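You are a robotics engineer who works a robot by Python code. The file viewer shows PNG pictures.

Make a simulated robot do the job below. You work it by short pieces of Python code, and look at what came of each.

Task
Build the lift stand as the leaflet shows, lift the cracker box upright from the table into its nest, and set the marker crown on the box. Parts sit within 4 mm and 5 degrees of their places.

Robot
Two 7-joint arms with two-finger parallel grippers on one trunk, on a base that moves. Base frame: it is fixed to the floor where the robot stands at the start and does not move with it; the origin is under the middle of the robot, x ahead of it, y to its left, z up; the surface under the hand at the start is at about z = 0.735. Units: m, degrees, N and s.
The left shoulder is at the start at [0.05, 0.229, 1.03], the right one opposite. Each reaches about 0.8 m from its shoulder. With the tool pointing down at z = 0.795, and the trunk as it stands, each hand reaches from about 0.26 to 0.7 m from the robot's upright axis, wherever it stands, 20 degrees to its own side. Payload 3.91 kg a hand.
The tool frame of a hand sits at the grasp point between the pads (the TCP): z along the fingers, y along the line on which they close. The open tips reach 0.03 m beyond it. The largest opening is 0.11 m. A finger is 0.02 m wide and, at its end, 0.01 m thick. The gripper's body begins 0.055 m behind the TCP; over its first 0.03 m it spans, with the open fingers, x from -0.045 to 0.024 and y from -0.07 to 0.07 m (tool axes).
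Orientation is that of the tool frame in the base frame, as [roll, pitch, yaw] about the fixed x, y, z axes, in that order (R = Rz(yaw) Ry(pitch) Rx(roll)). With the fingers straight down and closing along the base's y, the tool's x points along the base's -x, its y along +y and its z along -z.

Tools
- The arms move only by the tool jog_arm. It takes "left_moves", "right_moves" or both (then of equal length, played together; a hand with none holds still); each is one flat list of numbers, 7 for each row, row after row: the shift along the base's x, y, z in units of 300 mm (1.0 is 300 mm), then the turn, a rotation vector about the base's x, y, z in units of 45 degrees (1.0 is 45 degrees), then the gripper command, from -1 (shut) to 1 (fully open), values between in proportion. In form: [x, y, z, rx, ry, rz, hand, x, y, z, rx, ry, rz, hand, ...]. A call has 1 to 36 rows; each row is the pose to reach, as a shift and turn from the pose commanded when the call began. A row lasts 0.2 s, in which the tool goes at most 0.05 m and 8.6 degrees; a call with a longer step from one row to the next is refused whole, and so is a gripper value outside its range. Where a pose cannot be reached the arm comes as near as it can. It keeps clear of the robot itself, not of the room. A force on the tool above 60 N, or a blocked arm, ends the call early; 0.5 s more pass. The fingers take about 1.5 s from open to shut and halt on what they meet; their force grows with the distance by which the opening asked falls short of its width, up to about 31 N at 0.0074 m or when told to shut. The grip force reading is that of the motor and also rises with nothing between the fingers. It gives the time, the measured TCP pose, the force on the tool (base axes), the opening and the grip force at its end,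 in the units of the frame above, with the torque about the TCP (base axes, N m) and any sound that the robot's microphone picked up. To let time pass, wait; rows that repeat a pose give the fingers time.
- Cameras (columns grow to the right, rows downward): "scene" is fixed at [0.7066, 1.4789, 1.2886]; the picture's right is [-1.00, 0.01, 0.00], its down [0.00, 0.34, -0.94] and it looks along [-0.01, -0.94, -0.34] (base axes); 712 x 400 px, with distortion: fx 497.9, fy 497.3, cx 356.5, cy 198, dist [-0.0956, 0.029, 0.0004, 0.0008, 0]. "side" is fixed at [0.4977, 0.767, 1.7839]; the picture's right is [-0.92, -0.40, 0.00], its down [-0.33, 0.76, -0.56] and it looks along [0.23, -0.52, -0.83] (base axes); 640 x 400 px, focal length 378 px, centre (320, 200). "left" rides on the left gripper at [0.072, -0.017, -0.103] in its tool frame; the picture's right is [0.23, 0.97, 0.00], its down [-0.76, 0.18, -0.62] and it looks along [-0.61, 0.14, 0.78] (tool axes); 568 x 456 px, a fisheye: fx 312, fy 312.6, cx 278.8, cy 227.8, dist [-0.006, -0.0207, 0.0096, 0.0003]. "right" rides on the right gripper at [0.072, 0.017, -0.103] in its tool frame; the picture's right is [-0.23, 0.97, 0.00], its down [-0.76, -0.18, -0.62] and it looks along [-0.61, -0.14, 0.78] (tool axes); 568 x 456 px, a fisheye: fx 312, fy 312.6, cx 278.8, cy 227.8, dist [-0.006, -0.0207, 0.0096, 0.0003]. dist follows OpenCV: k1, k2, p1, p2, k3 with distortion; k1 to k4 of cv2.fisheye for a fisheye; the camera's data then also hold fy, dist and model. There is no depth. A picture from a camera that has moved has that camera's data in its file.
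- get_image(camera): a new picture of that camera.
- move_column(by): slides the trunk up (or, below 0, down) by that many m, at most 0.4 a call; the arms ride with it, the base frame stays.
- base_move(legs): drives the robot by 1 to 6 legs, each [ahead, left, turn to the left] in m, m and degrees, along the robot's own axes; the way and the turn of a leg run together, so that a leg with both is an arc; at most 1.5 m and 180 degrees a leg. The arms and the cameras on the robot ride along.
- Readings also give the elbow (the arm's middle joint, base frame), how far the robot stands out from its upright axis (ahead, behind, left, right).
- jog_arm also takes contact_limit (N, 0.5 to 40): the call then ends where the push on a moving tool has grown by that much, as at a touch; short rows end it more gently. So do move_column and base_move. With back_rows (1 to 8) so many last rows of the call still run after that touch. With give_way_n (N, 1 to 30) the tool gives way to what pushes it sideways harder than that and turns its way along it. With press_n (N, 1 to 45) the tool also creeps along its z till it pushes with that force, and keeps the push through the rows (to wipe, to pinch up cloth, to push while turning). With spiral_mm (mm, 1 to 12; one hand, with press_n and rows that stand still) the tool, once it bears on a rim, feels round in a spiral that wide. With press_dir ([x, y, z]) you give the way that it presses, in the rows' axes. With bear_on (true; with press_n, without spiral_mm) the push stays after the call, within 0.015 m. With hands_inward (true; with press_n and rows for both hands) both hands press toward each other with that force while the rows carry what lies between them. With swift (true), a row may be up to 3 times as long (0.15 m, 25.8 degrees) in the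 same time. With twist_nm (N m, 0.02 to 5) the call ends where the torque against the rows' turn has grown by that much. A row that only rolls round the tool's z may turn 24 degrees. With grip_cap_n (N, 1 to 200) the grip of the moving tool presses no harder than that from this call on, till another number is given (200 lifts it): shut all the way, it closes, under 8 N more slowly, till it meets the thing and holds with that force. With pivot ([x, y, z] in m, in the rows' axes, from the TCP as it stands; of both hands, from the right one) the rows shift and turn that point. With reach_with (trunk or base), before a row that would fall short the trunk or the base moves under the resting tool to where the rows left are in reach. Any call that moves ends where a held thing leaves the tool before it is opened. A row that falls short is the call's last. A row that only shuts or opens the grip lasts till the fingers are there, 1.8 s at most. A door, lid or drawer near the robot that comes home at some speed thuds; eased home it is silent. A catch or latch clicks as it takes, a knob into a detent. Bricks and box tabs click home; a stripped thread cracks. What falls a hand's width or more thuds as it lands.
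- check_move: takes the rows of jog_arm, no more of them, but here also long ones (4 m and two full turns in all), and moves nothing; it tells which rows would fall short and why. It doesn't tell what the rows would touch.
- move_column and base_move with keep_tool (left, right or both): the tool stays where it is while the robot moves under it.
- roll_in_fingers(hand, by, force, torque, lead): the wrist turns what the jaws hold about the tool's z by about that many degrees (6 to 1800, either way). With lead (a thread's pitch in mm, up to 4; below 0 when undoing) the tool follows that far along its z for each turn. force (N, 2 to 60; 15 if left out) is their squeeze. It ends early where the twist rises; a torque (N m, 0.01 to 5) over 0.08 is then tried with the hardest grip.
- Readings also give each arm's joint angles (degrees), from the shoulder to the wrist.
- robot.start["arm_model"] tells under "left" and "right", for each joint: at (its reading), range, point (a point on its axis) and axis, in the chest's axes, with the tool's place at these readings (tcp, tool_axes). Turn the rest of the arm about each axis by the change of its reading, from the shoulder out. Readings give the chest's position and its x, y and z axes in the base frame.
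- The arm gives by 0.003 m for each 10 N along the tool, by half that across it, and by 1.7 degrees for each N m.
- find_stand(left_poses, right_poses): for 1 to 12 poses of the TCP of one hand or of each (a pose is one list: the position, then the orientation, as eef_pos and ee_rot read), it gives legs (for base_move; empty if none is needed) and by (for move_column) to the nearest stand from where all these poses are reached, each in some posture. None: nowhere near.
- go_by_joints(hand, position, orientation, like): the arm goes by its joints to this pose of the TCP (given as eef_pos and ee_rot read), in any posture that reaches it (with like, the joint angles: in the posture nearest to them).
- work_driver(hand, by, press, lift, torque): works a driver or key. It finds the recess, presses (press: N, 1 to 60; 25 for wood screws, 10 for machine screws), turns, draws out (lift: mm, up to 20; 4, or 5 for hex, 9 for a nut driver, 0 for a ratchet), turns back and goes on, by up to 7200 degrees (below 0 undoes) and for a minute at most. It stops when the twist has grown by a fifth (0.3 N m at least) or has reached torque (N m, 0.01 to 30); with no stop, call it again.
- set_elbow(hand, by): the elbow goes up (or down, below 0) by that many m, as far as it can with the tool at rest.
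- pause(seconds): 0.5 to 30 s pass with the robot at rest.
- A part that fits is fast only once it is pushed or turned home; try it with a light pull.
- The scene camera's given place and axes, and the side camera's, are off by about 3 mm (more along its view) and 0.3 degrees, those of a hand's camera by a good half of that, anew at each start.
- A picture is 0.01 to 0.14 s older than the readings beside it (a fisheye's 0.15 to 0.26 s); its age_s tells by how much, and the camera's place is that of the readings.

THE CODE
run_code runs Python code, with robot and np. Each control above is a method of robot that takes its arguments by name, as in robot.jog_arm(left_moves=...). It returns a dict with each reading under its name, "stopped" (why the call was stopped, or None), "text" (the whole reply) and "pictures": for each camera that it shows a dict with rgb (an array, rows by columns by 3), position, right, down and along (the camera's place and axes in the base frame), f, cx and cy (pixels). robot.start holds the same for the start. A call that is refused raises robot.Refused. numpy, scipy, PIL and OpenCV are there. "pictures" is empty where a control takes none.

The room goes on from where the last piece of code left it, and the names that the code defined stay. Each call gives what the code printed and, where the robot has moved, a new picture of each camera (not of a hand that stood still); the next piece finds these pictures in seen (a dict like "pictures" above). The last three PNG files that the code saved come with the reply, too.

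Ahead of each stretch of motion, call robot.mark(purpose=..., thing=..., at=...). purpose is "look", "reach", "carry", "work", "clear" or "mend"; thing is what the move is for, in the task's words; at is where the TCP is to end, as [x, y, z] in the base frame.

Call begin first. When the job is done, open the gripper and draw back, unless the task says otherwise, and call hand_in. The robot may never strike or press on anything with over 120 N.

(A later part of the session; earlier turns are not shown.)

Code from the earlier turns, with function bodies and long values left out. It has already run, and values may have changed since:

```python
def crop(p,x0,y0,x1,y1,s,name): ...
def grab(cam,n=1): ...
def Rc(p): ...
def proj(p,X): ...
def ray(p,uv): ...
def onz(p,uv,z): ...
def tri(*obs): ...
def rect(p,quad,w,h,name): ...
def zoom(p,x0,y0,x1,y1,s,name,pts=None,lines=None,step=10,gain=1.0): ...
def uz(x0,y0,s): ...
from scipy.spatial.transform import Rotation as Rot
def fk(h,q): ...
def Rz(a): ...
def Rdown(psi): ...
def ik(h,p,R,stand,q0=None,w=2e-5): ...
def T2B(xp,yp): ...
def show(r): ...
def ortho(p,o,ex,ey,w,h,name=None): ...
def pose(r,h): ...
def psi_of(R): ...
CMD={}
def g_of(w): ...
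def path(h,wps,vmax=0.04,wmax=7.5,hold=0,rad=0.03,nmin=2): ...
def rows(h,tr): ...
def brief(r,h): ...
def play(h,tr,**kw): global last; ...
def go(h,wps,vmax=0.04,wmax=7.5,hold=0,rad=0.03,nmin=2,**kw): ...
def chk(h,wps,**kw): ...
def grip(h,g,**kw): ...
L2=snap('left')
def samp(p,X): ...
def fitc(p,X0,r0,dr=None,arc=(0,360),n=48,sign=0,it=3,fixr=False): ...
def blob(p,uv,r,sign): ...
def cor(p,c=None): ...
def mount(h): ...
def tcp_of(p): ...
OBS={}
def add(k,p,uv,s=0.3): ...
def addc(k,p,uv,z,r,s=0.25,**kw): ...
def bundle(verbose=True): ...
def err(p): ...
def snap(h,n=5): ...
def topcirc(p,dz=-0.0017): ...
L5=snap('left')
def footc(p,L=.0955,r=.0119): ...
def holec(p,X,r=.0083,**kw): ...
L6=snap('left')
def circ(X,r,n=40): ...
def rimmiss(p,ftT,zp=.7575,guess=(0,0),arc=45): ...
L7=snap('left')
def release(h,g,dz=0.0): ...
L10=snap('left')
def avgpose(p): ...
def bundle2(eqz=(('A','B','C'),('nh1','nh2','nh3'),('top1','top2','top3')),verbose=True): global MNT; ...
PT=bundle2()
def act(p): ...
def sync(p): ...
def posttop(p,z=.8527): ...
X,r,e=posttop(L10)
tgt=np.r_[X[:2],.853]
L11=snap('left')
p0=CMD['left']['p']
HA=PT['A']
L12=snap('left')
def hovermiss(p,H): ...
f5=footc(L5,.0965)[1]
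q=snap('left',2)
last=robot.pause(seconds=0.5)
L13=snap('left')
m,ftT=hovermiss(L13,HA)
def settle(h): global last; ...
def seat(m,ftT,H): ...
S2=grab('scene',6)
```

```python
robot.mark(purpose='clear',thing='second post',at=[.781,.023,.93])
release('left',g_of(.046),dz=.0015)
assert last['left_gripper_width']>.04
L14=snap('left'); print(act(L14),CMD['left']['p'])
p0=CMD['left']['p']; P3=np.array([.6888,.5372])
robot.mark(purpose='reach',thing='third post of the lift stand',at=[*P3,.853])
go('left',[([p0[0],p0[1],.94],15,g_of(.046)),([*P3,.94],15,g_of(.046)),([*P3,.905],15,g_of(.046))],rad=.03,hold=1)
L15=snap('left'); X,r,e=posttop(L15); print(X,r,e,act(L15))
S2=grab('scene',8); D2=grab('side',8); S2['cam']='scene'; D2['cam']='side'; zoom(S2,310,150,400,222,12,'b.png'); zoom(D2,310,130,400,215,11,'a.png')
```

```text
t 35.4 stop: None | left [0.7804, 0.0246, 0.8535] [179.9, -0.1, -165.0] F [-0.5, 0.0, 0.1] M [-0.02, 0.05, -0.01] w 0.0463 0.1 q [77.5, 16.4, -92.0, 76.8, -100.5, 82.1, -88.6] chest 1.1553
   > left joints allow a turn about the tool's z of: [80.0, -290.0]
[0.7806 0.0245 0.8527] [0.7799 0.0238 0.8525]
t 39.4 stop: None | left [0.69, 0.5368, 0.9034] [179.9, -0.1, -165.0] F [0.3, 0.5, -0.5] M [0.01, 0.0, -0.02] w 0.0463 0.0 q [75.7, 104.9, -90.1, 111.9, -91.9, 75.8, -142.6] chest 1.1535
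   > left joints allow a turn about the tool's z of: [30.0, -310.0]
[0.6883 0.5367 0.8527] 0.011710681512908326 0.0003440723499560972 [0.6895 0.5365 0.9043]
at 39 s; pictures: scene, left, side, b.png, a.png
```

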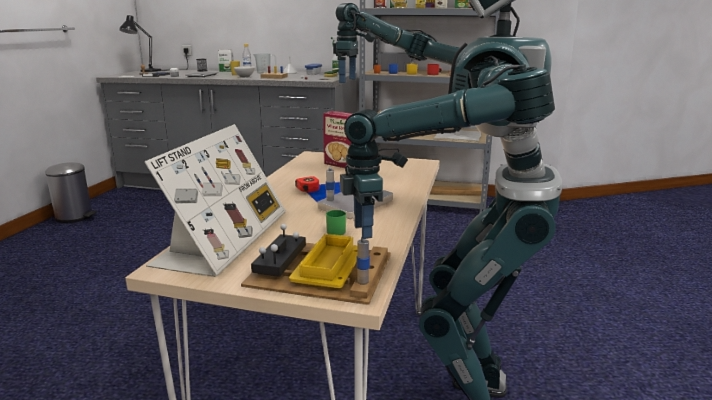

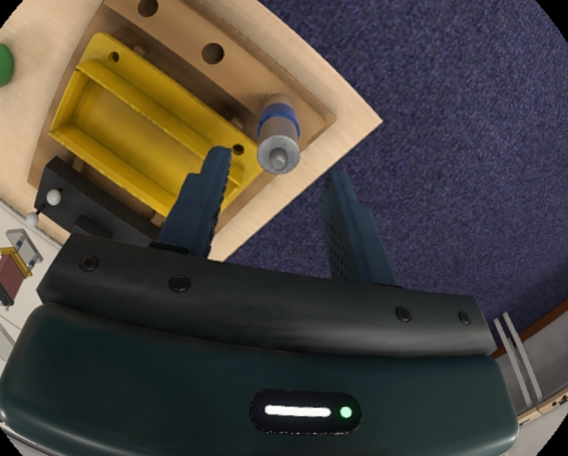

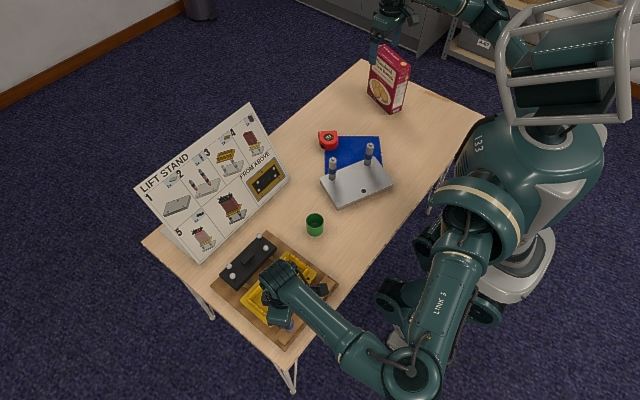

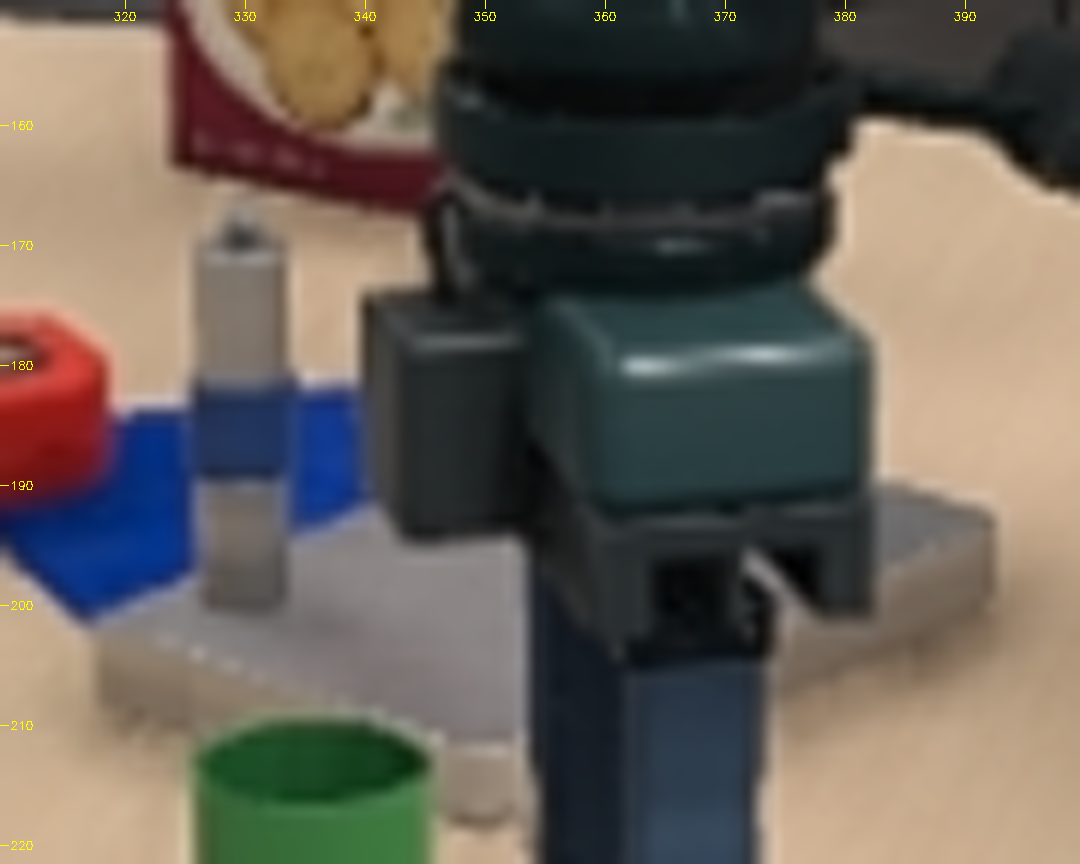

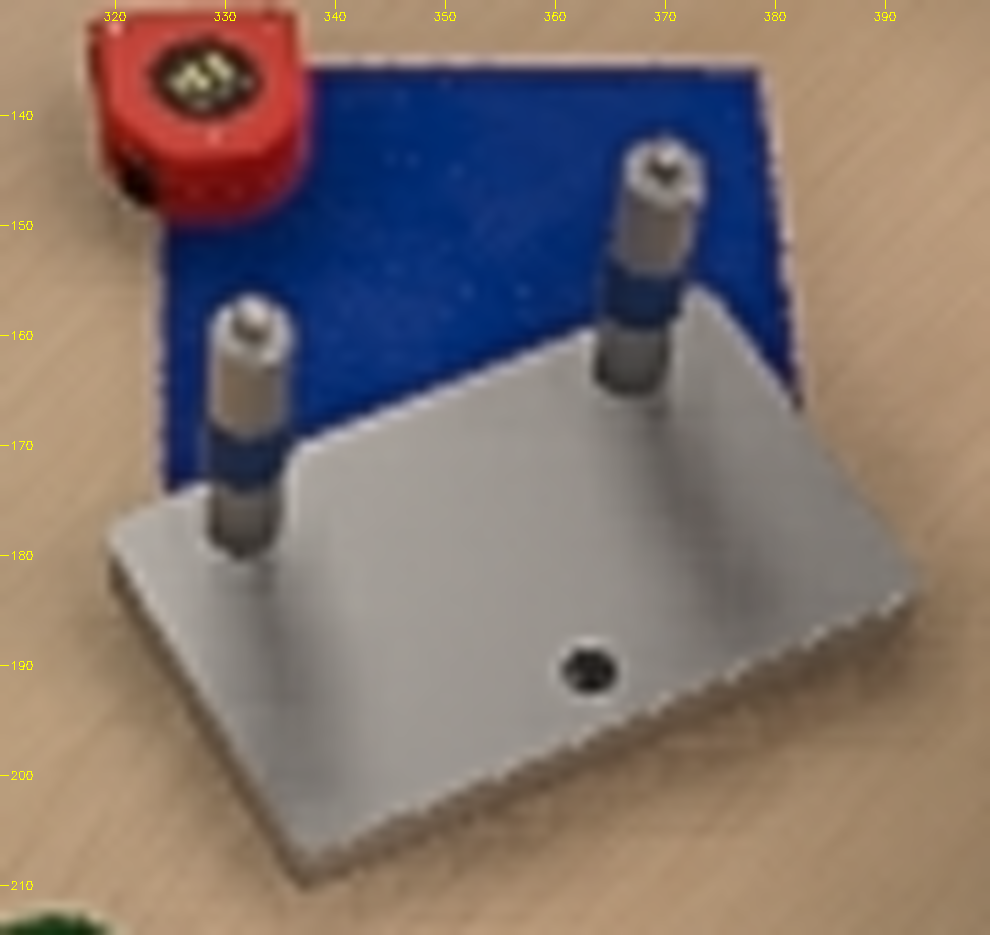

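```python
sync(L15)
tgt=np.r_[X[:2],.853]
go('left',[(tgt,15,g_of(.046))],vmax=.025)
grip('left',-1)
L16=snap('left'); print(act(L16),topcirc(L16)); assert .02<last['left_gripper_width']<.026
p0=CMD['left']['p']; HC=PT['C']
robot.mark(purpose='carry',thing='third post to its hole in the base plate',at=[HC[0],HC[1],0.854])
go('left',[(p0+[0,0,.085],15,-1),([HC[0],HC[1]+.001,0.925],15,-1)],rad=.04,hold=2)
L17=snap('left'); print(act(L17),topcirc(L17))
m,ftT=hovermiss(L17,HC)
zoom(L17,60,30,380,260,4,'a.png')
```

```text
t 40.9 stop: None | left [0.6884, 0.5359, 0.8544] [179.9, -0.1, -165.0] F [0.8, -0.3, -0.6] M [0.01, -0.01, -0.02] w 0.0463 0.1 q [71.3, 101.9, -95.5, 109.5, -94.7, 66.4, -141.4] chest 1.1535
   > left joints allow a turn about the tool's z of: [30.0, -310.0]
t 41.6 stop: None | left [0.6884, 0.5359, 0.8548] [179.9, -0.1, -165.0] F [-0.2, -0.1, 0.3] M [-0.02, 0.01, 0.0] w 0.0233 30.6 q [71.3, 101.9, -95.4, 109.5, -94.6, 66.4, -141.5] chest 1.1535
   > left joints allow a turn about the tool's z of: [30.0, -310.0]
[0.6883 0.5359 0.8546] (array([-0.0007,  0.0001,  0.0017]), np.float64(0.011805011154071869), np.float64(0.00036780092185599046))
t 45.6 stop: None | left [0.6635, 0.0307, 0.9259] [179.9, 0.0, -165.0] F [-0.7, -0.1, -1.2] M [0.02, 0.01, 0.03] w 0.0232 31.2 q [80.6, 20.5, -86.1, 105.9, -98.4, 93.0, -65.0] chest 1.1509
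   > left joints allow a turn about the tool's z of: [100.0, -240.0]
[0.6632 0.0307 0.9258] (array([-0.0008,  0.0001,  0.0017]), np.float64(0.011728400203736533), np.float64(0.00032809465538537734))
foot [-0.0014  0.0004  0.0982] 0.00014400811271427535 hole [0.6621 0.0308 0.758 ] 0.00829489606309469 0.00013806467179651682 miss [-0.002 -0.001]
at 46 s; pictures: scene, left, side, a.png
```

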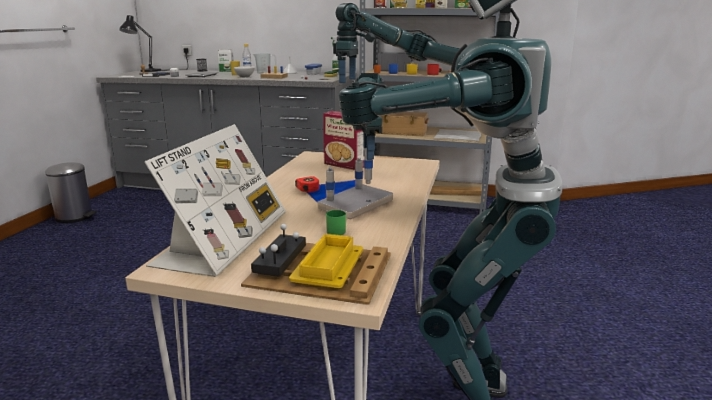

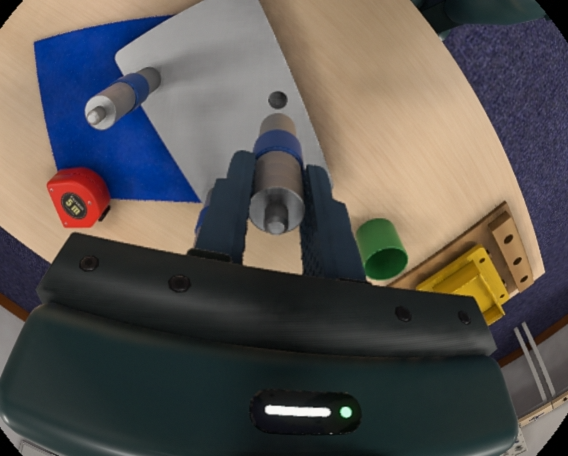

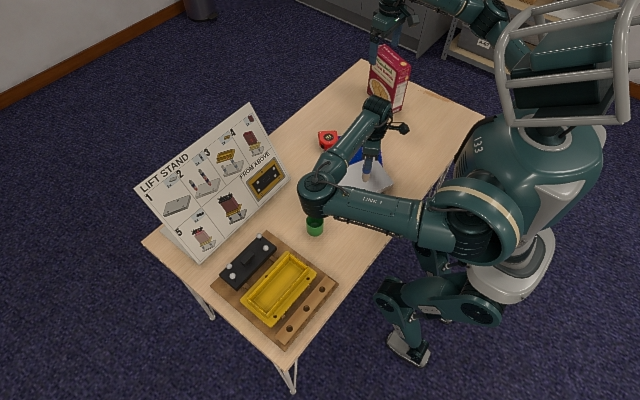

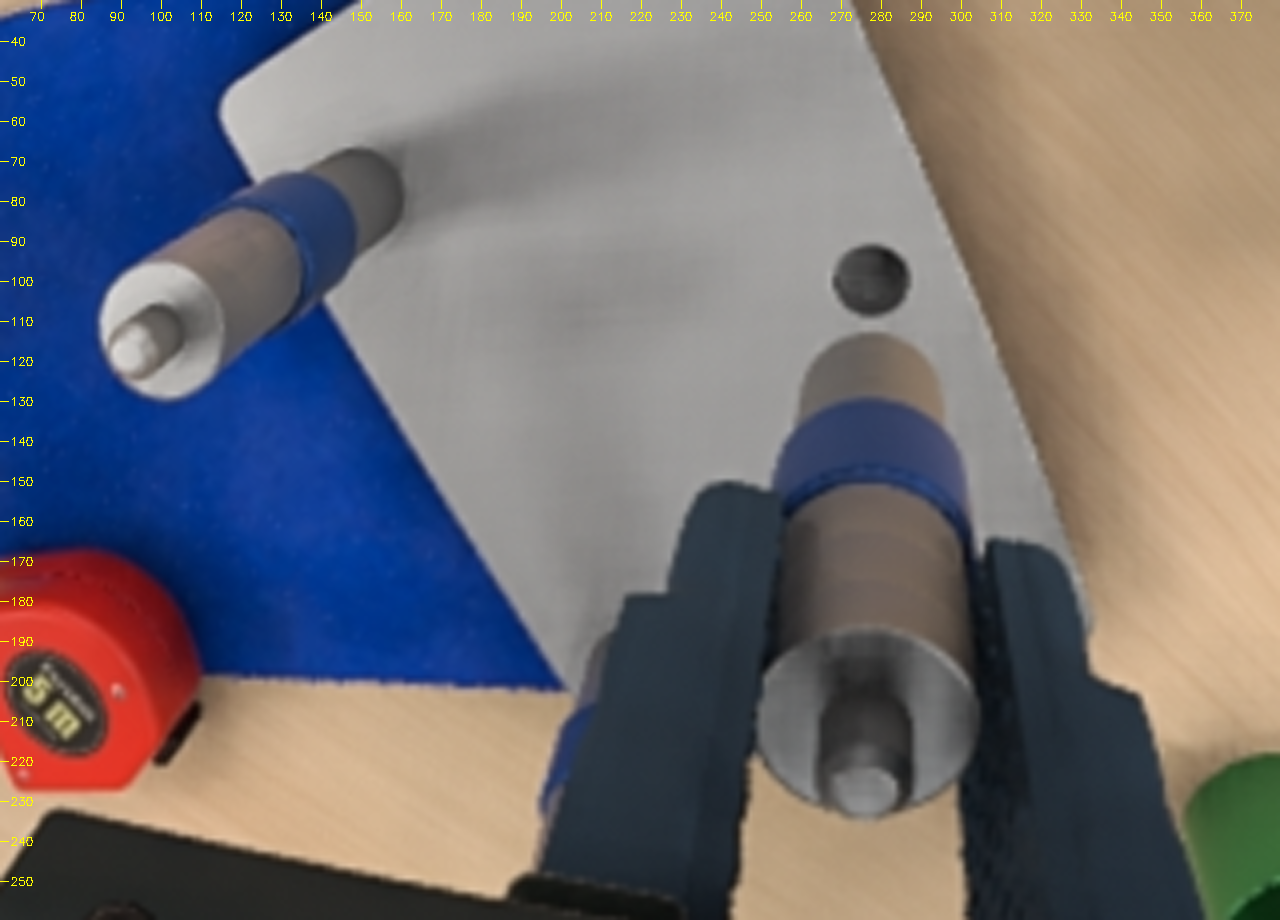

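```python
print(seat(m+[.0006,.0002,0],ftT,HC))
S2=grab('scene',6); zoom(S2,315,140,400,220,10,'b.png')
L18=snap('left')
```

```text
t 46.8 stop: None | left [0.6619, 0.0287, 0.875] [179.9, 0.0, -165.0] F [0.5, 0.1, -2.1] M [0.01, 0.04, 0.01] w 0.0232 31.1 q [76.0, 20.1, -90.2, 104.0, -104.0, 88.4, -65.7] chest 1.1509
   > left joints allow a turn about the tool's z of: [100.0, -250.0]
rim (array([-0.0012, -0.0011, -0.0188]), np.float64(7.569816075162975e-05))
False
at 47 s; pictures: scene, left, side, a.png, b.png
```

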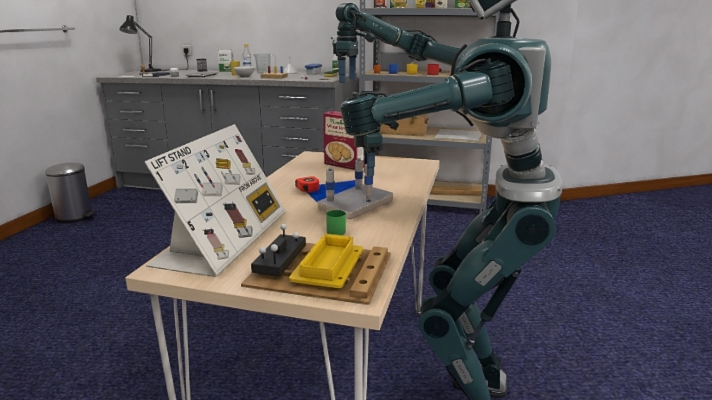

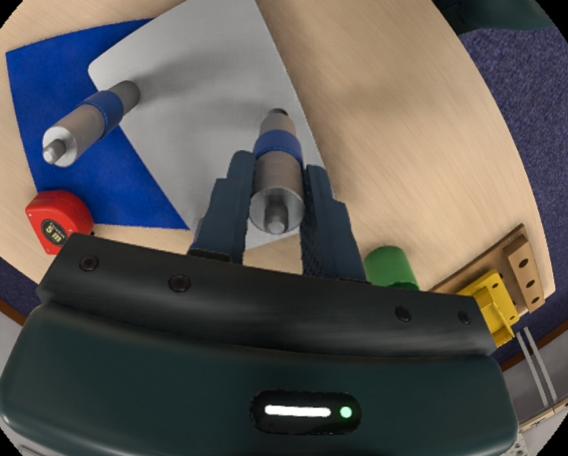

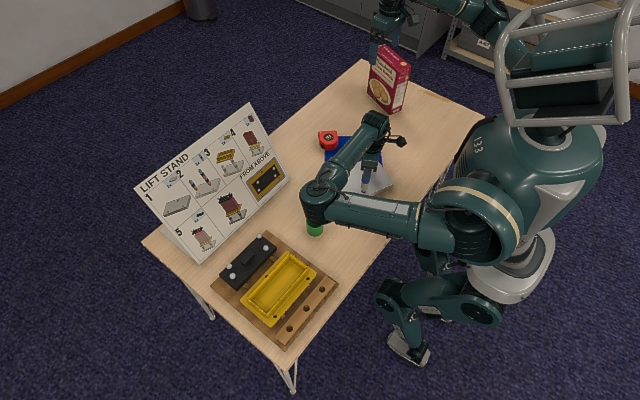

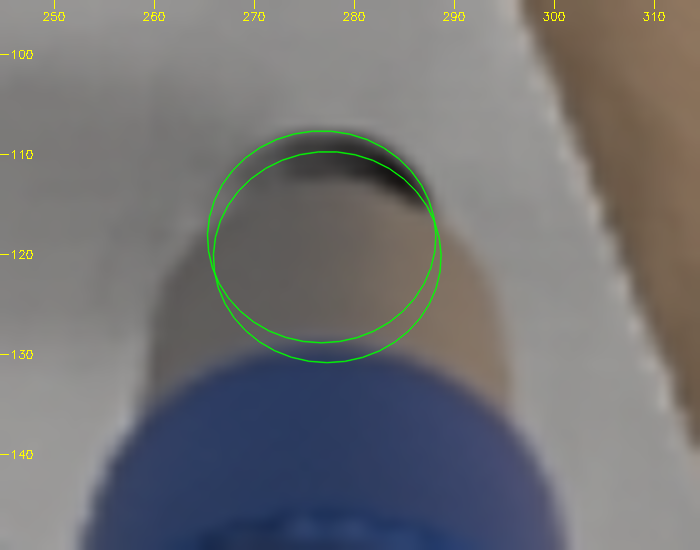

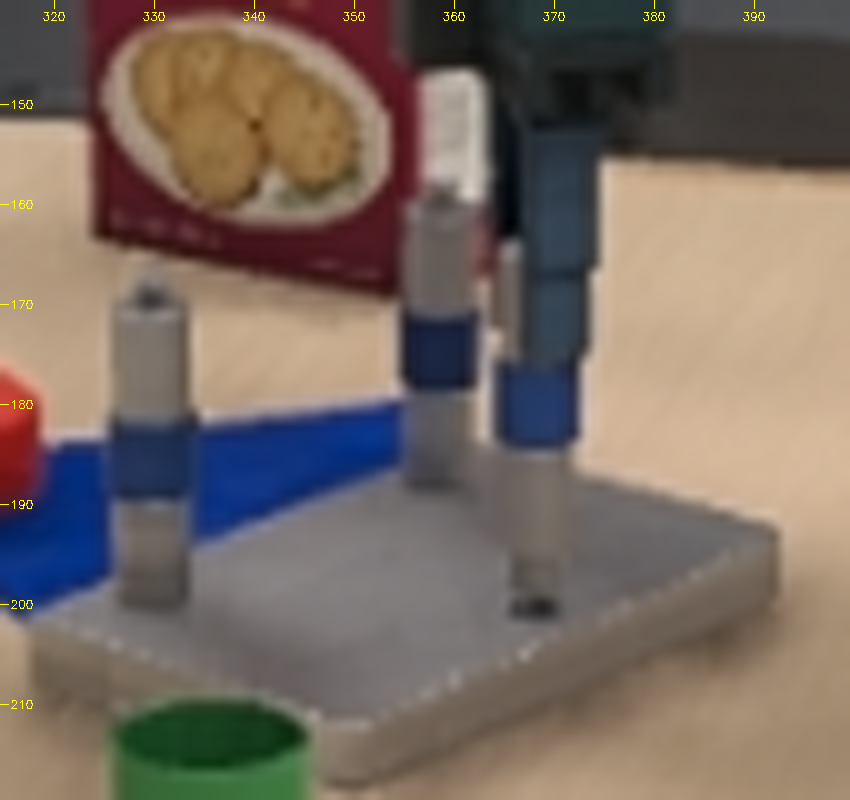

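```python
p=CMD['left']['p']+[0,-.0006,0]
go('left',[([p[0],p[1],.871],15,-1),([p[0],p[1],.849],15,-1)],vmax=.005,rad=.001,contact_limit=8)
S2=grab('scene',6); zoom(S2,315,140,400,220,10,'b.png')
L19=snap('left'); print(act(L19),topcirc(L19))
```

```text
t 49.1 stop: stopped in row 8 (left hand): the force on the tool changed by as much as was asked; the commanded pose now lies on the row's line, as far along as the tool got | left [0.6617, 0.0292, 0.854] [179.9, 0.0, -165.0] F [0.3, 0.9, 0.4] M [0.05, -0.03, 0.01] w 0.0232 31.4 q [74.2, 19.8, -91.8, 102.7, -106.2, 86.6, -66.3] chest 1.1509
   > left joints allow a turn about the tool's z of: [100.0, -250.0]
   > stopped in row 8 (left hand): the force on the tool changed by as much as was asked; the commanded pose now lies on the row's line, as far along as the tool got
[0.6617 0.0292 0.8546] (array([-0.001 ,  0.0001,  0.0017]), np.float64(0.011768370407855175), np.float64(0.000351217208115137))
at 49 s; pictures: scene, left, side, b.png
```

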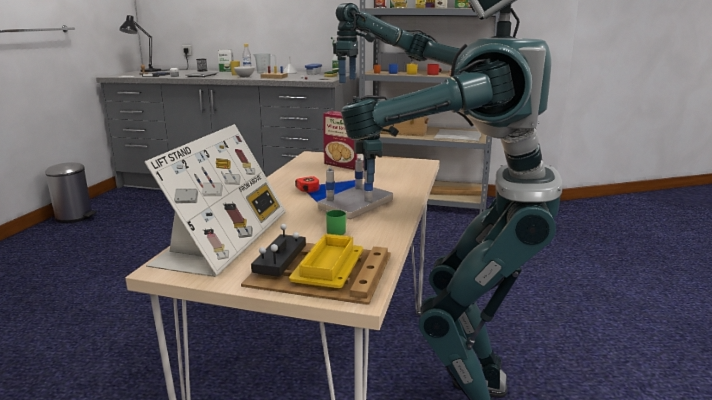

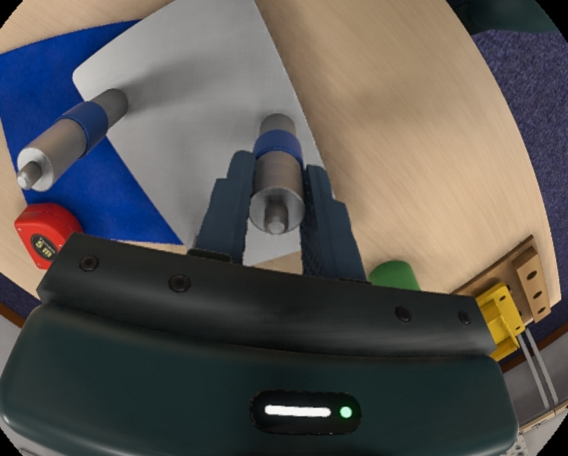

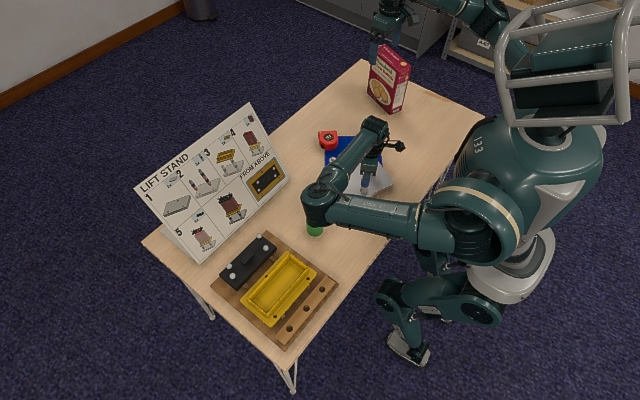

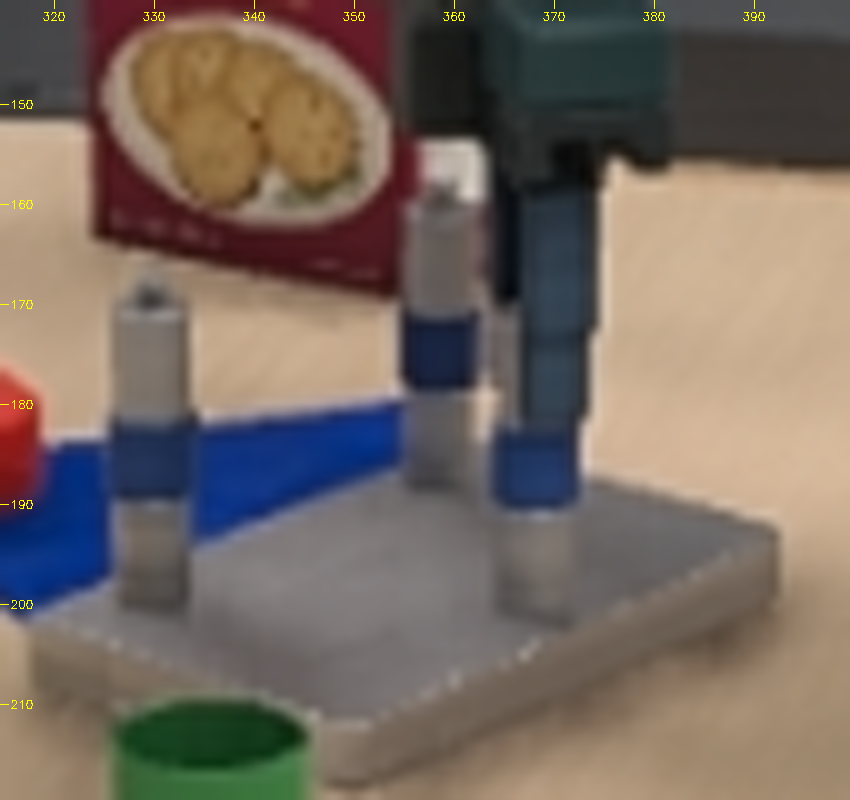

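```python
robot.mark(purpose='clear',thing='third post',at=[.662,.029,.93])
grip('left',g_of(.05))
assert last['left_gripper_width']>.04
L20=snap('left'); sync(L20)
p0=CMD['left']['p']
go('left',[([p0[0],p0[1],.93],15,g_of(.09))],hold=2)
L21=snap('left'); print(act(L21))
S3=grab('scene',8); D3=grab('side',8); S3['cam']='scene'; D3['cam']='side'; zoom(S3,310,150,400,222,12,'b.png'); zoom(L21,60,30,380,260,4,'a.png')
zoom(L19,0,60,160,210,7,'c.png')
```

```text
t 50.0 stop: None | left [0.6617, 0.0291, 0.854] [179.9, 0.0, -165.0] F [0.6, -0.9, -0.4] M [0.02, -0.01, -0.05] w 0.0504 0.1 q [74.2, 19.8, -91.8, 102.7, -106.2, 86.6, -66.3] chest 1.1509
   > left joints allow a turn about the tool's z of: [100.0, -250.0]
t 51.2 stop: None | left [0.6622, 0.0297, 0.9299] [179.9, 0.0, -165.0] F [0.1, 0.0, -0.4] M [-0.01, 0.04, 0.05] w 0.09 0.0 q [80.9, 20.2, -85.9, 106.1, -98.0, 93.3, -64.6] chest 1.1509
   > left joints allow a turn about the tool's z of: [100.0, -240.0]
[0.6611 0.0295 0.9293]
at 51 s; pictures: scene, left, side, b.png, a.png, c.png
```

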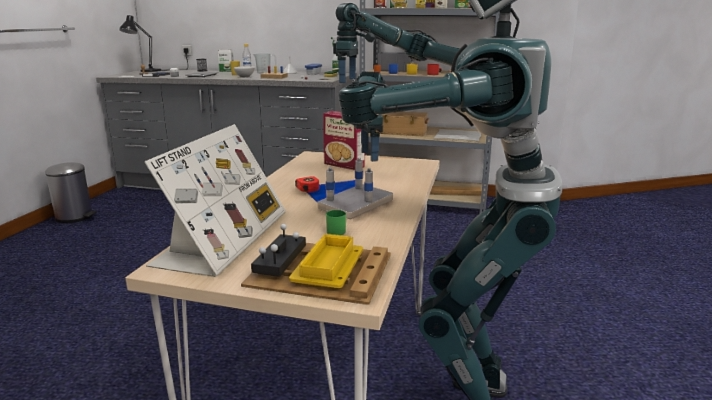

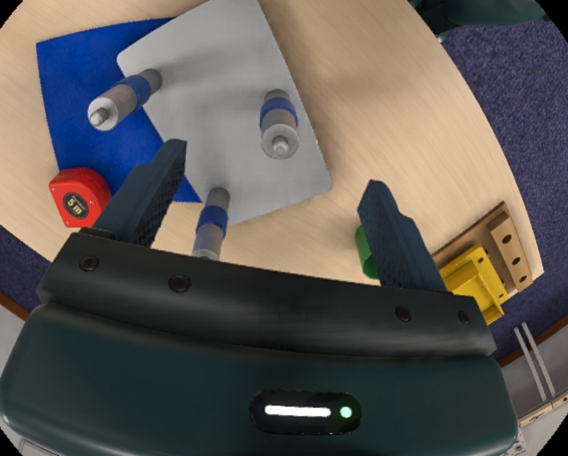

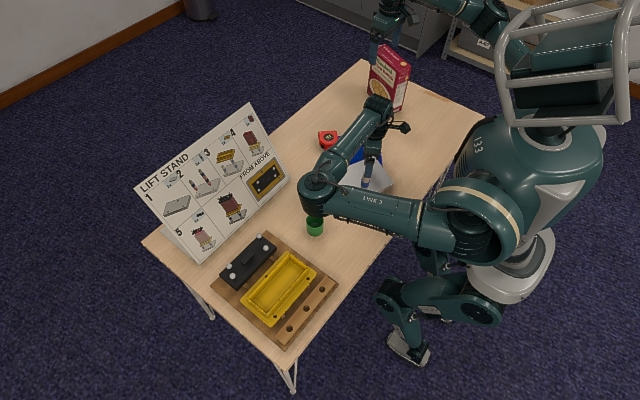

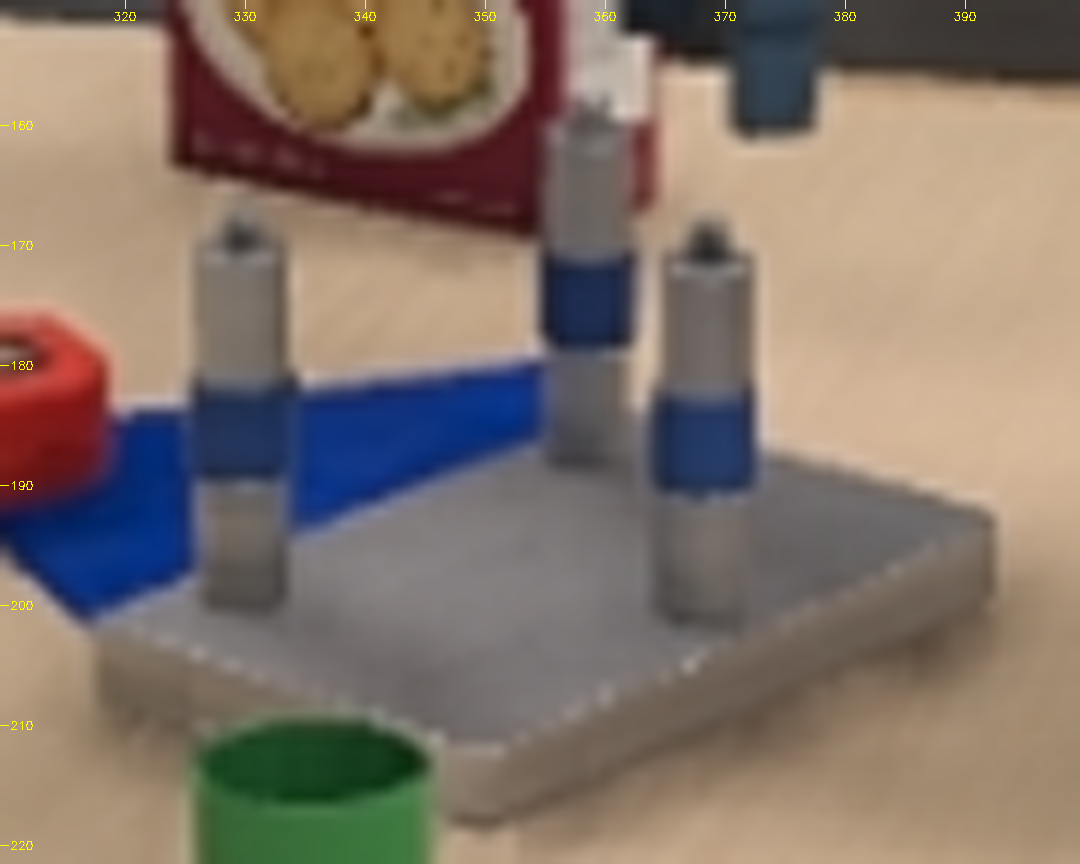

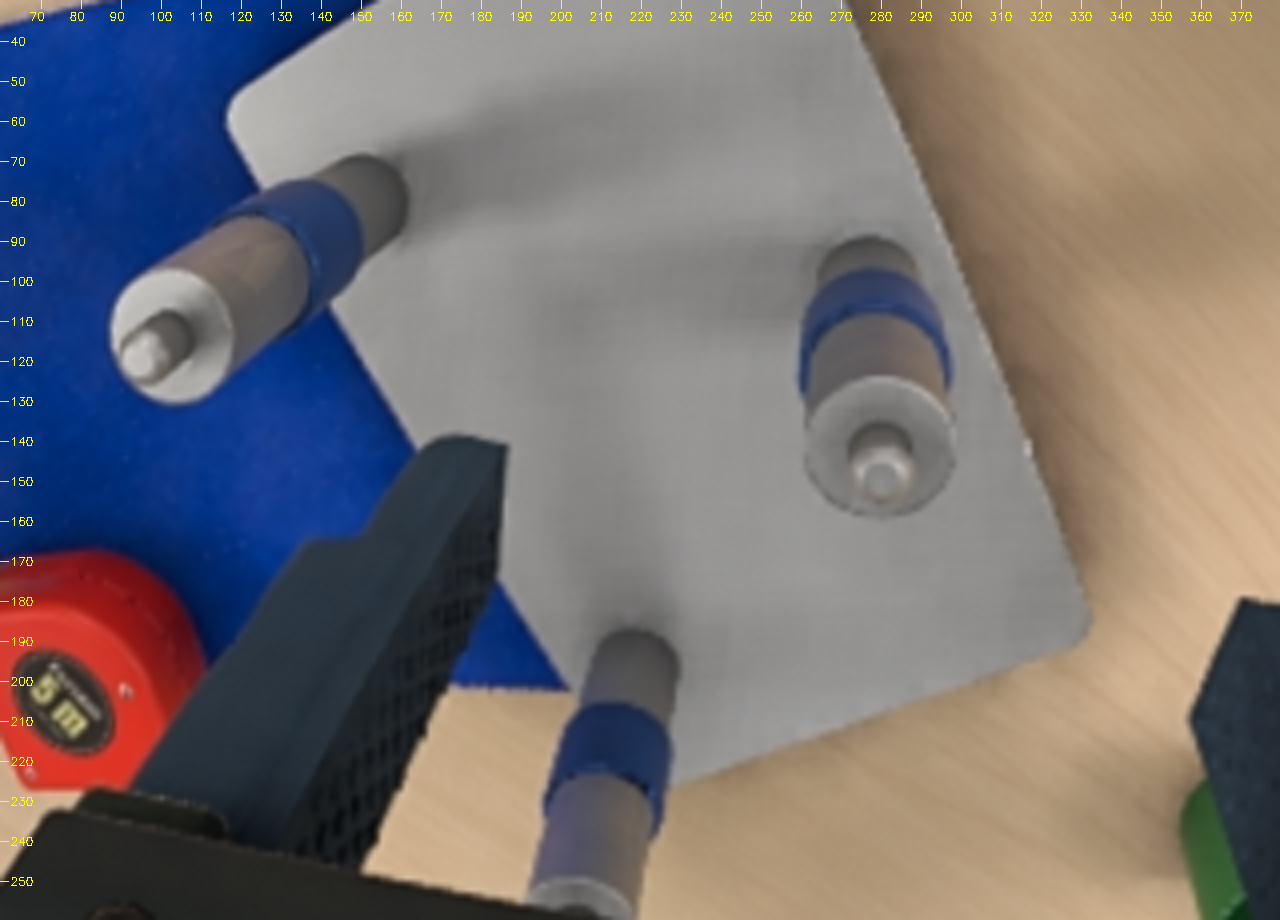

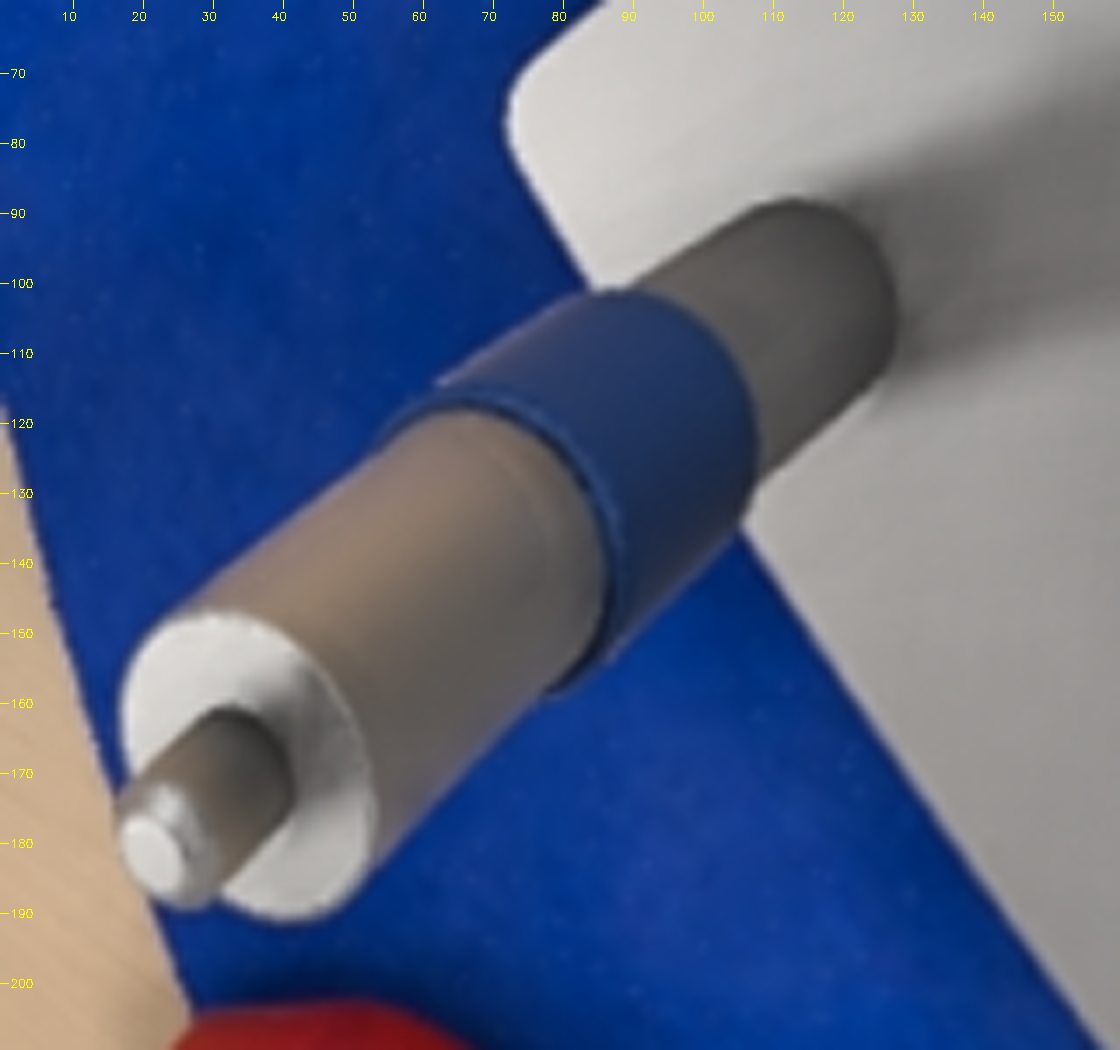

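```python
for nm,p,uv in (('L17',L17,(100,112.3)),('L18',L18,(59,147)),('L19',L19,(35,169)),('L20',L20,(35,169)),('L21',L21,(102.5,113.7))):
    addc('tB',p,uv,.855,.0118,dr=.0015)
addc('tC',L21,(279.5,141.3),.853,.0118,dr=.0015); addc('tC',L20,(277,211),.853,.0118,dr=.0015)
addc('tA',L14,(277.5,209),.853,.0118,dr=.0015)
q=cor(L21); X,r,e=fitc(q,[.7815,.023,.853],.0118,dr=.003,arc=(150,230),fixr=True); print(X,e); add('tA',L21,proj(q,X)[0],.5)
s3=uz(310,150,12); d2=uz(310,130,11)
add('tA',S3,s3(240,243),.3); add('tB',S3,s3(590,122),.4); add('tC',S3,s3(708,259),.3)
add('tA',D2,d2(251,332),.3); add('tB',D2,d2(664,173),.3)
for k,p,H,arc in (('B',L21,'B',(60,200)),('B',L19,'B',(60,200)),('C',L21,'C',(120,250)),('A',L21,'A',(110,240))):
    q=cor(p); X,r,e=fitc(q,PT[H],.0119,dr=.003,arc=arc,fixr=True,sign=1); print('foot',k,X,e); add(k,p,proj(q,X)[0],.5)
add('C',L17,proj(cor(L17),holec(L17,PT['C'])[0])[0],.25); add('A',L13,proj(cor(L13),holec(L13,PT['A'])[0])[0],.25)
addc('top3',L15,(279,155),.8527,.0118,dr=.002); addc('nh2',L15,(238,149),.759,.0052); addc('rk1',L15,(148,6),.757,.009)
# pictures taken before the arm had settled are left out
for k in OBS: OBS[k]=[o for o in OBS[k] if not any(o[0] is z for z in (L2,L5,L12))]
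PT=bundle2(eqz=(('nh1','nh2','nh3'),('top1','top2','top3')))
for a,b in (('A','B'),('A','C'),('B','C'),('tA','tB'),('tA','tC'),('tB','tC')): print(a,b,np.linalg.norm(PT[a]-PT[b]),np.degrees(np.arctan2(*(PT[b]-PT[a])[1::-1])))
for k in 'ABC': print(k,PT['t'+k]-PT[k])
```

```text
tB left [ 99.7062 112.274 ] [-0.2938 -0.026 ] 0.0118 0.00023
tB left [ 58.7509 146.5573] [-0.2491 -0.4427] 0.0115 0.00039
tB left [ 34.5309 169.3776] [-0.4691  0.3776] 0.0119 0.0003
tB left [ 34.5879 169.3438] [-0.4121  0.3438] 0.0119 0.0003
tB left [102.1598 113.7253] [-0.3402  0.0253] 0.0118 0.0002
tC left [279.4477 141.9357] [-0.0523  0.6357] 0.0119 0.00029
tC left [282.3957 211.6446] [5.3957 0.6446] 0.0118 0.00028
tA left [278.3091 212.6456] [0.8091 3.6456] 0.0118 0.00022
[0.7788 0.0221 0.853 ] 0.0005819052664341748
foot B [ 0.6905 -0.084   0.7584] 0.0001350888152535685
foot B [ 0.6926 -0.0845  0.7584] 0.00010307986995039755
foot C [0.6614 0.0301 0.7579] 0.00017744656668493218
foot A [0.7787 0.0229 0.7582] 0.00021159028044008546
top3 left [278.2451 154.9921] [-0.7549 -0.0079] 0.0118 0.00025
nh2 left [237.5661 149.4397] [-0.4339  0.4397] 0.0053 0.00038
rk1 left [147.3945   6.4954] [-0.6055  0.4954] 0.0089 0.00093
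scene [-0.2715  0.553   2.0355] [-0.0458  0.1803 -0.0103]
side [-1.1437  0.0542 -0.0157] [ 0.0076 -0.0305  0.0206]
left [ 1.0386 -0.3775  1.3414] [ 0.0282 -0.0466  0.0223]
right [ 0.1418  0.1144 -1.557 ] [0.1117 0.0932 0.0062]
A [0.7815 0.0229 0.7584] si[0.1 0.1] le[ 0.1 -0. ] ri[-0.2  0. ] sc[ 0.  -0.1] le[-0.6  0.3] le[0. 0.]
B [ 0.6921 -0.0845  0.7595] si[0. 0.] le[ 0.1 -0.1] ri[0.1 0.1] le[0.1 0. ] le[ 0.  -0.2] sc[-0.1 -0.1] le[-0.4 -0.1] le[-0.  -0.1]
C [0.6632 0.0305 0.7568] si[ 0. -0.] sc[-0.1 -0.1] ri[-0.1 -0.2] le[0.1 0. ] le[0. 0.] le[-0.  -0.1] le[ 0. -0.] le[-0.   0.1]
b1 [0.8828 0.3405 0.8022] si[-0.1 -0.2] sc[0.2 0.1] le[0. 0.]
b2 [0.8495 0.3637 0.7905] si[0.1 0.1] sc[0.1 0. ] le[-0.   0.1]
b3 [0.9156 0.4581 0.7943] si[-0.   0.1] sc[ 0.1 -0. ] le[-0.  0.]
b4 [0.8837 0.4855 0.8148] si[0.  0.1] sc[-0.2 -0.1] le[-0.  -0.1]
nh1 [0.7024 0.3895 0.7596] si[0.1 0.1] sc[0.4 0.1] le[ 0.5 -0.4] le[-0.2  0.2] le[ 0.1 -0.1]
nh2 [0.7389 0.5236 0.7598] si[ 0.2 -0.1] sc[-0.4 -0.1] le[-0.1  0.1] le[ 0.1 -0.1] le[0. 0.]
top1 [0.6521 0.4028 0.8525] si[0.1 0.2] sc[ 0.3 -0. ] le[-0.  0.]
top2 [0.671  0.4695 0.8526] si[-0.2 -0.1] sc[-0.2 -0. ] le[ 0. -0.]
top3 [0.6887 0.5368 0.8526] si[-0.  -0.3] sc[0.1 0.1] le[0. 0.]
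cup [0.7567 0.2202 0.7901] si[-0.1  0.1] sc[-0.   0.2] ri[0.2 0.2] le[-0.1 -0.1]
nh3 [0.8139 0.4315 0.7597] le[-0.  0.] si[0.2 0.2]
rk1 [0.6541 0.4021 0.7563] le[ 0. -0.] si[-0.3  0.1] le[-0. -0.]
tB [ 0.6907 -0.0814  0.8554] le[-0.  -0.1] le[-0.1  0. ] le[0. 0.] le[-0. -0.] le[ 0.1 -0. ] sc[0.  0.3] si[-0.2 -0.1]
tC [0.6624 0.0324 0.8519] le[-0. -0.] le[0. 0.] sc[-0.1  0. ]
tA [0.7805 0.0234 0.8537] le[-0. -0.] le[0.9 0.1] sc[0.  0.1] si[ 0.  -0.4]
[[0.5, -0.2, 0.3], [0.0, 0.3, 0.4], [0.3, 0.1, 0.0], [0.4, 0.0, 0.0], [0.2, 0.2, 0.2], [0.7, 0.1, -0.2], [0.0, 0.0, -0.0], [-0.2, -0.4, -0.1], [0.1, 0.2, 0.0], [-0.2, -0.9, -0.0], [-0.2, -0.0, -0.0], [-0.1, -0.2, -0.3], [0.3, -0.2, 0.0], [-0.1, 0.2, -0.1], [-0.8, 1.0, -0.3], [0.1, 0.1, -0.0], [-1.6, -0.3, -0.0]] [-0.0007  0.0006 -0.0001]
A B 0.1397592548452001 -129.78097873965626
A C 0.11858933324763983 176.34433544841858
B C 0.11857359075429122 104.11776130126692
tA tB 0.13811640350538018 -130.58551120896445
tA tC 0.11850645689929178 175.67795598696597
tB tC 0.11733300993063944 103.96693289235772
A [-0.001   0.0005  0.0953]
B [-0.0014  0.0031  0.0959]
C [-0.0008  0.0019  0.0951]
at 51 s; pictures: none, as the robot has not moved
```

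```python
for h in CMD: CMD[h]['tilt']=np.zeros(2)
def Rof(psi,tilt): return Rot.from_rotvec(np.radians([tilt[0],tilt[1],0])).as_matrix()@Rdown(psi)
def path(h,wps,vmax=0.04,wmax=7.5,hold=0,rad=0.03,nmin=2):
    c=CMD[h]; K=[np.r_[c['p'],c['psi'],c['g'],c['tilt']]]
    for w in wps: K.append(np.r_[w[0],w[1],w[2],w[3] if len(w)>3 else K[-1][5:]])
    K=np.array(K); pts=[K[0]]
    for i in range(1,len(K)-1):
        a,b,d=K[i-1],K[i],K[i+1]
        la=np.linalg.norm((b-a)[:3]); lb=np.linalg.norm((d-b)[:3])
        p0=b+(a-b)*min(.5,rad/max(la,1e-6)); p2=b+(d-b)*min(.5,rad/max(lb,1e-6))
        for t in np.linspace(0,1,12): pts.append((1-t)**2*p0+2*t*(1-t)*b+t*t*p2)
    pts.append(K[-1]); pts=np.array(pts)
    d=np.diff(pts,axis=0); cost=np.maximum(np.linalg.norm(d[:,:3],axis=1)/vmax,np.abs(d[:,3])/wmax)+1e-9
    s=np.r_[0,np.cumsum(cost)]; Ltot=s[-1]
    n=max(nmin,int(np.ceil(Ltot+2))); v=np.ones(n)
    if n>=5: v[0]=v[-1]=.35; v[1]=v[-2]=.75
    elif n>=3: v[0]=v[-1]=.55
    u=np.cumsum(v)/v.sum()*Ltot
    out=np.stack([np.interp(u,s,pts[:,k]) for k in range(7)],1)
    return np.vstack([out]+[out[-1:]]*hold)
def rows(h,tr):
    c=CMD[h]; o=[]; R0_=Rof(c['psi'],c['tilt'])
    for k in tr:
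        assert abs(k[3]-c['psi'])<178
        o+=list((k[:3]-c['p'])/.3)+list(np.degrees(Rot.from_matrix(Rof(k[3],k[5:7])@R0_.T).as_rotvec())/45)+[float(np.clip(k[4],-1,1))]
    return [float(x) for x in o]
def play(h,tr,**kw):
    global last
    r=robot.jog_arm(**{h+'_moves':rows(h,tr)},**kw); last=r; k=tr[-1]
    CMD[h]=dict(p=np.array(k[:3]),psi=k[3],g=k[4],tilt=np.array(k[5:7]))
    if r['stopped'] or 'press_n' in kw or 'give_way_n' in kw:
        p,R=pose(r,h); CMD[h]['p']=p; a=psi_of(R); a+=360*round((k[3]-a)/360)
        if abs(a-k[3])>.7: CMD[h]['psi']=a
    brief(r,h); return r
def grip(h,g,dz=0,**kw):
    c=CMD[h]; rr=[np.r_[c['p']+[0,0,dz],c['psi'],g,c['tilt']]]
    if dz: rr=[np.r_[c['p']+[0,0,dz],c['psi'],c['g'],c['tilt']]]+rr
    return play(h,np.array(rr),**kw)
NC=((PT['nh1']+PT['nh2'])/2+PT['nh3'])/2; print(NC)
sync(L21)
wp=[([NC[0],NC[1],.92],74.8,g_of(.095)),([NC[0],NC[1],.86],74.8,g_of(.095))]
chk('left',wp,rad=.05)
robot.mark(purpose='reach',thing='nest of the lift stand',at=[NC[0],NC[1],.798])
go('left',wp,rad=.05,hold=2)
L22=snap('left'); print(act(L22))
zoom(L22,130,0,450,260,4,'a.png',pts=proj(cor(avgpose(L22)),list(PT.values())))
S4=grab('scene',8); D4=grab('side',8); S4['cam']='scene'; D4['cam']='side'; zoom(D4,310,130,400,215,11,'b.png')
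```

```text
[0.7673 0.444  0.7597]
14 every row is in reach
t 54.5 stop: None | left [0.7692, 0.446, 0.86] [179.9, -0.2, -105.2] F [0.0, -0.7, -0.6] M [-0.01, 0.01, 0.03] w 0.0945 0.0 q [65.9, 82.6, -82.1, 102.6, -96.4, 75.1, -69.3] chest 1.1509
   > left joints allow a turn about the tool's z of: [100.0, -240.0]
[0.7685 0.4455 0.8597]
at 55 s; pictures: scene, left, side, a.png, b.png
```

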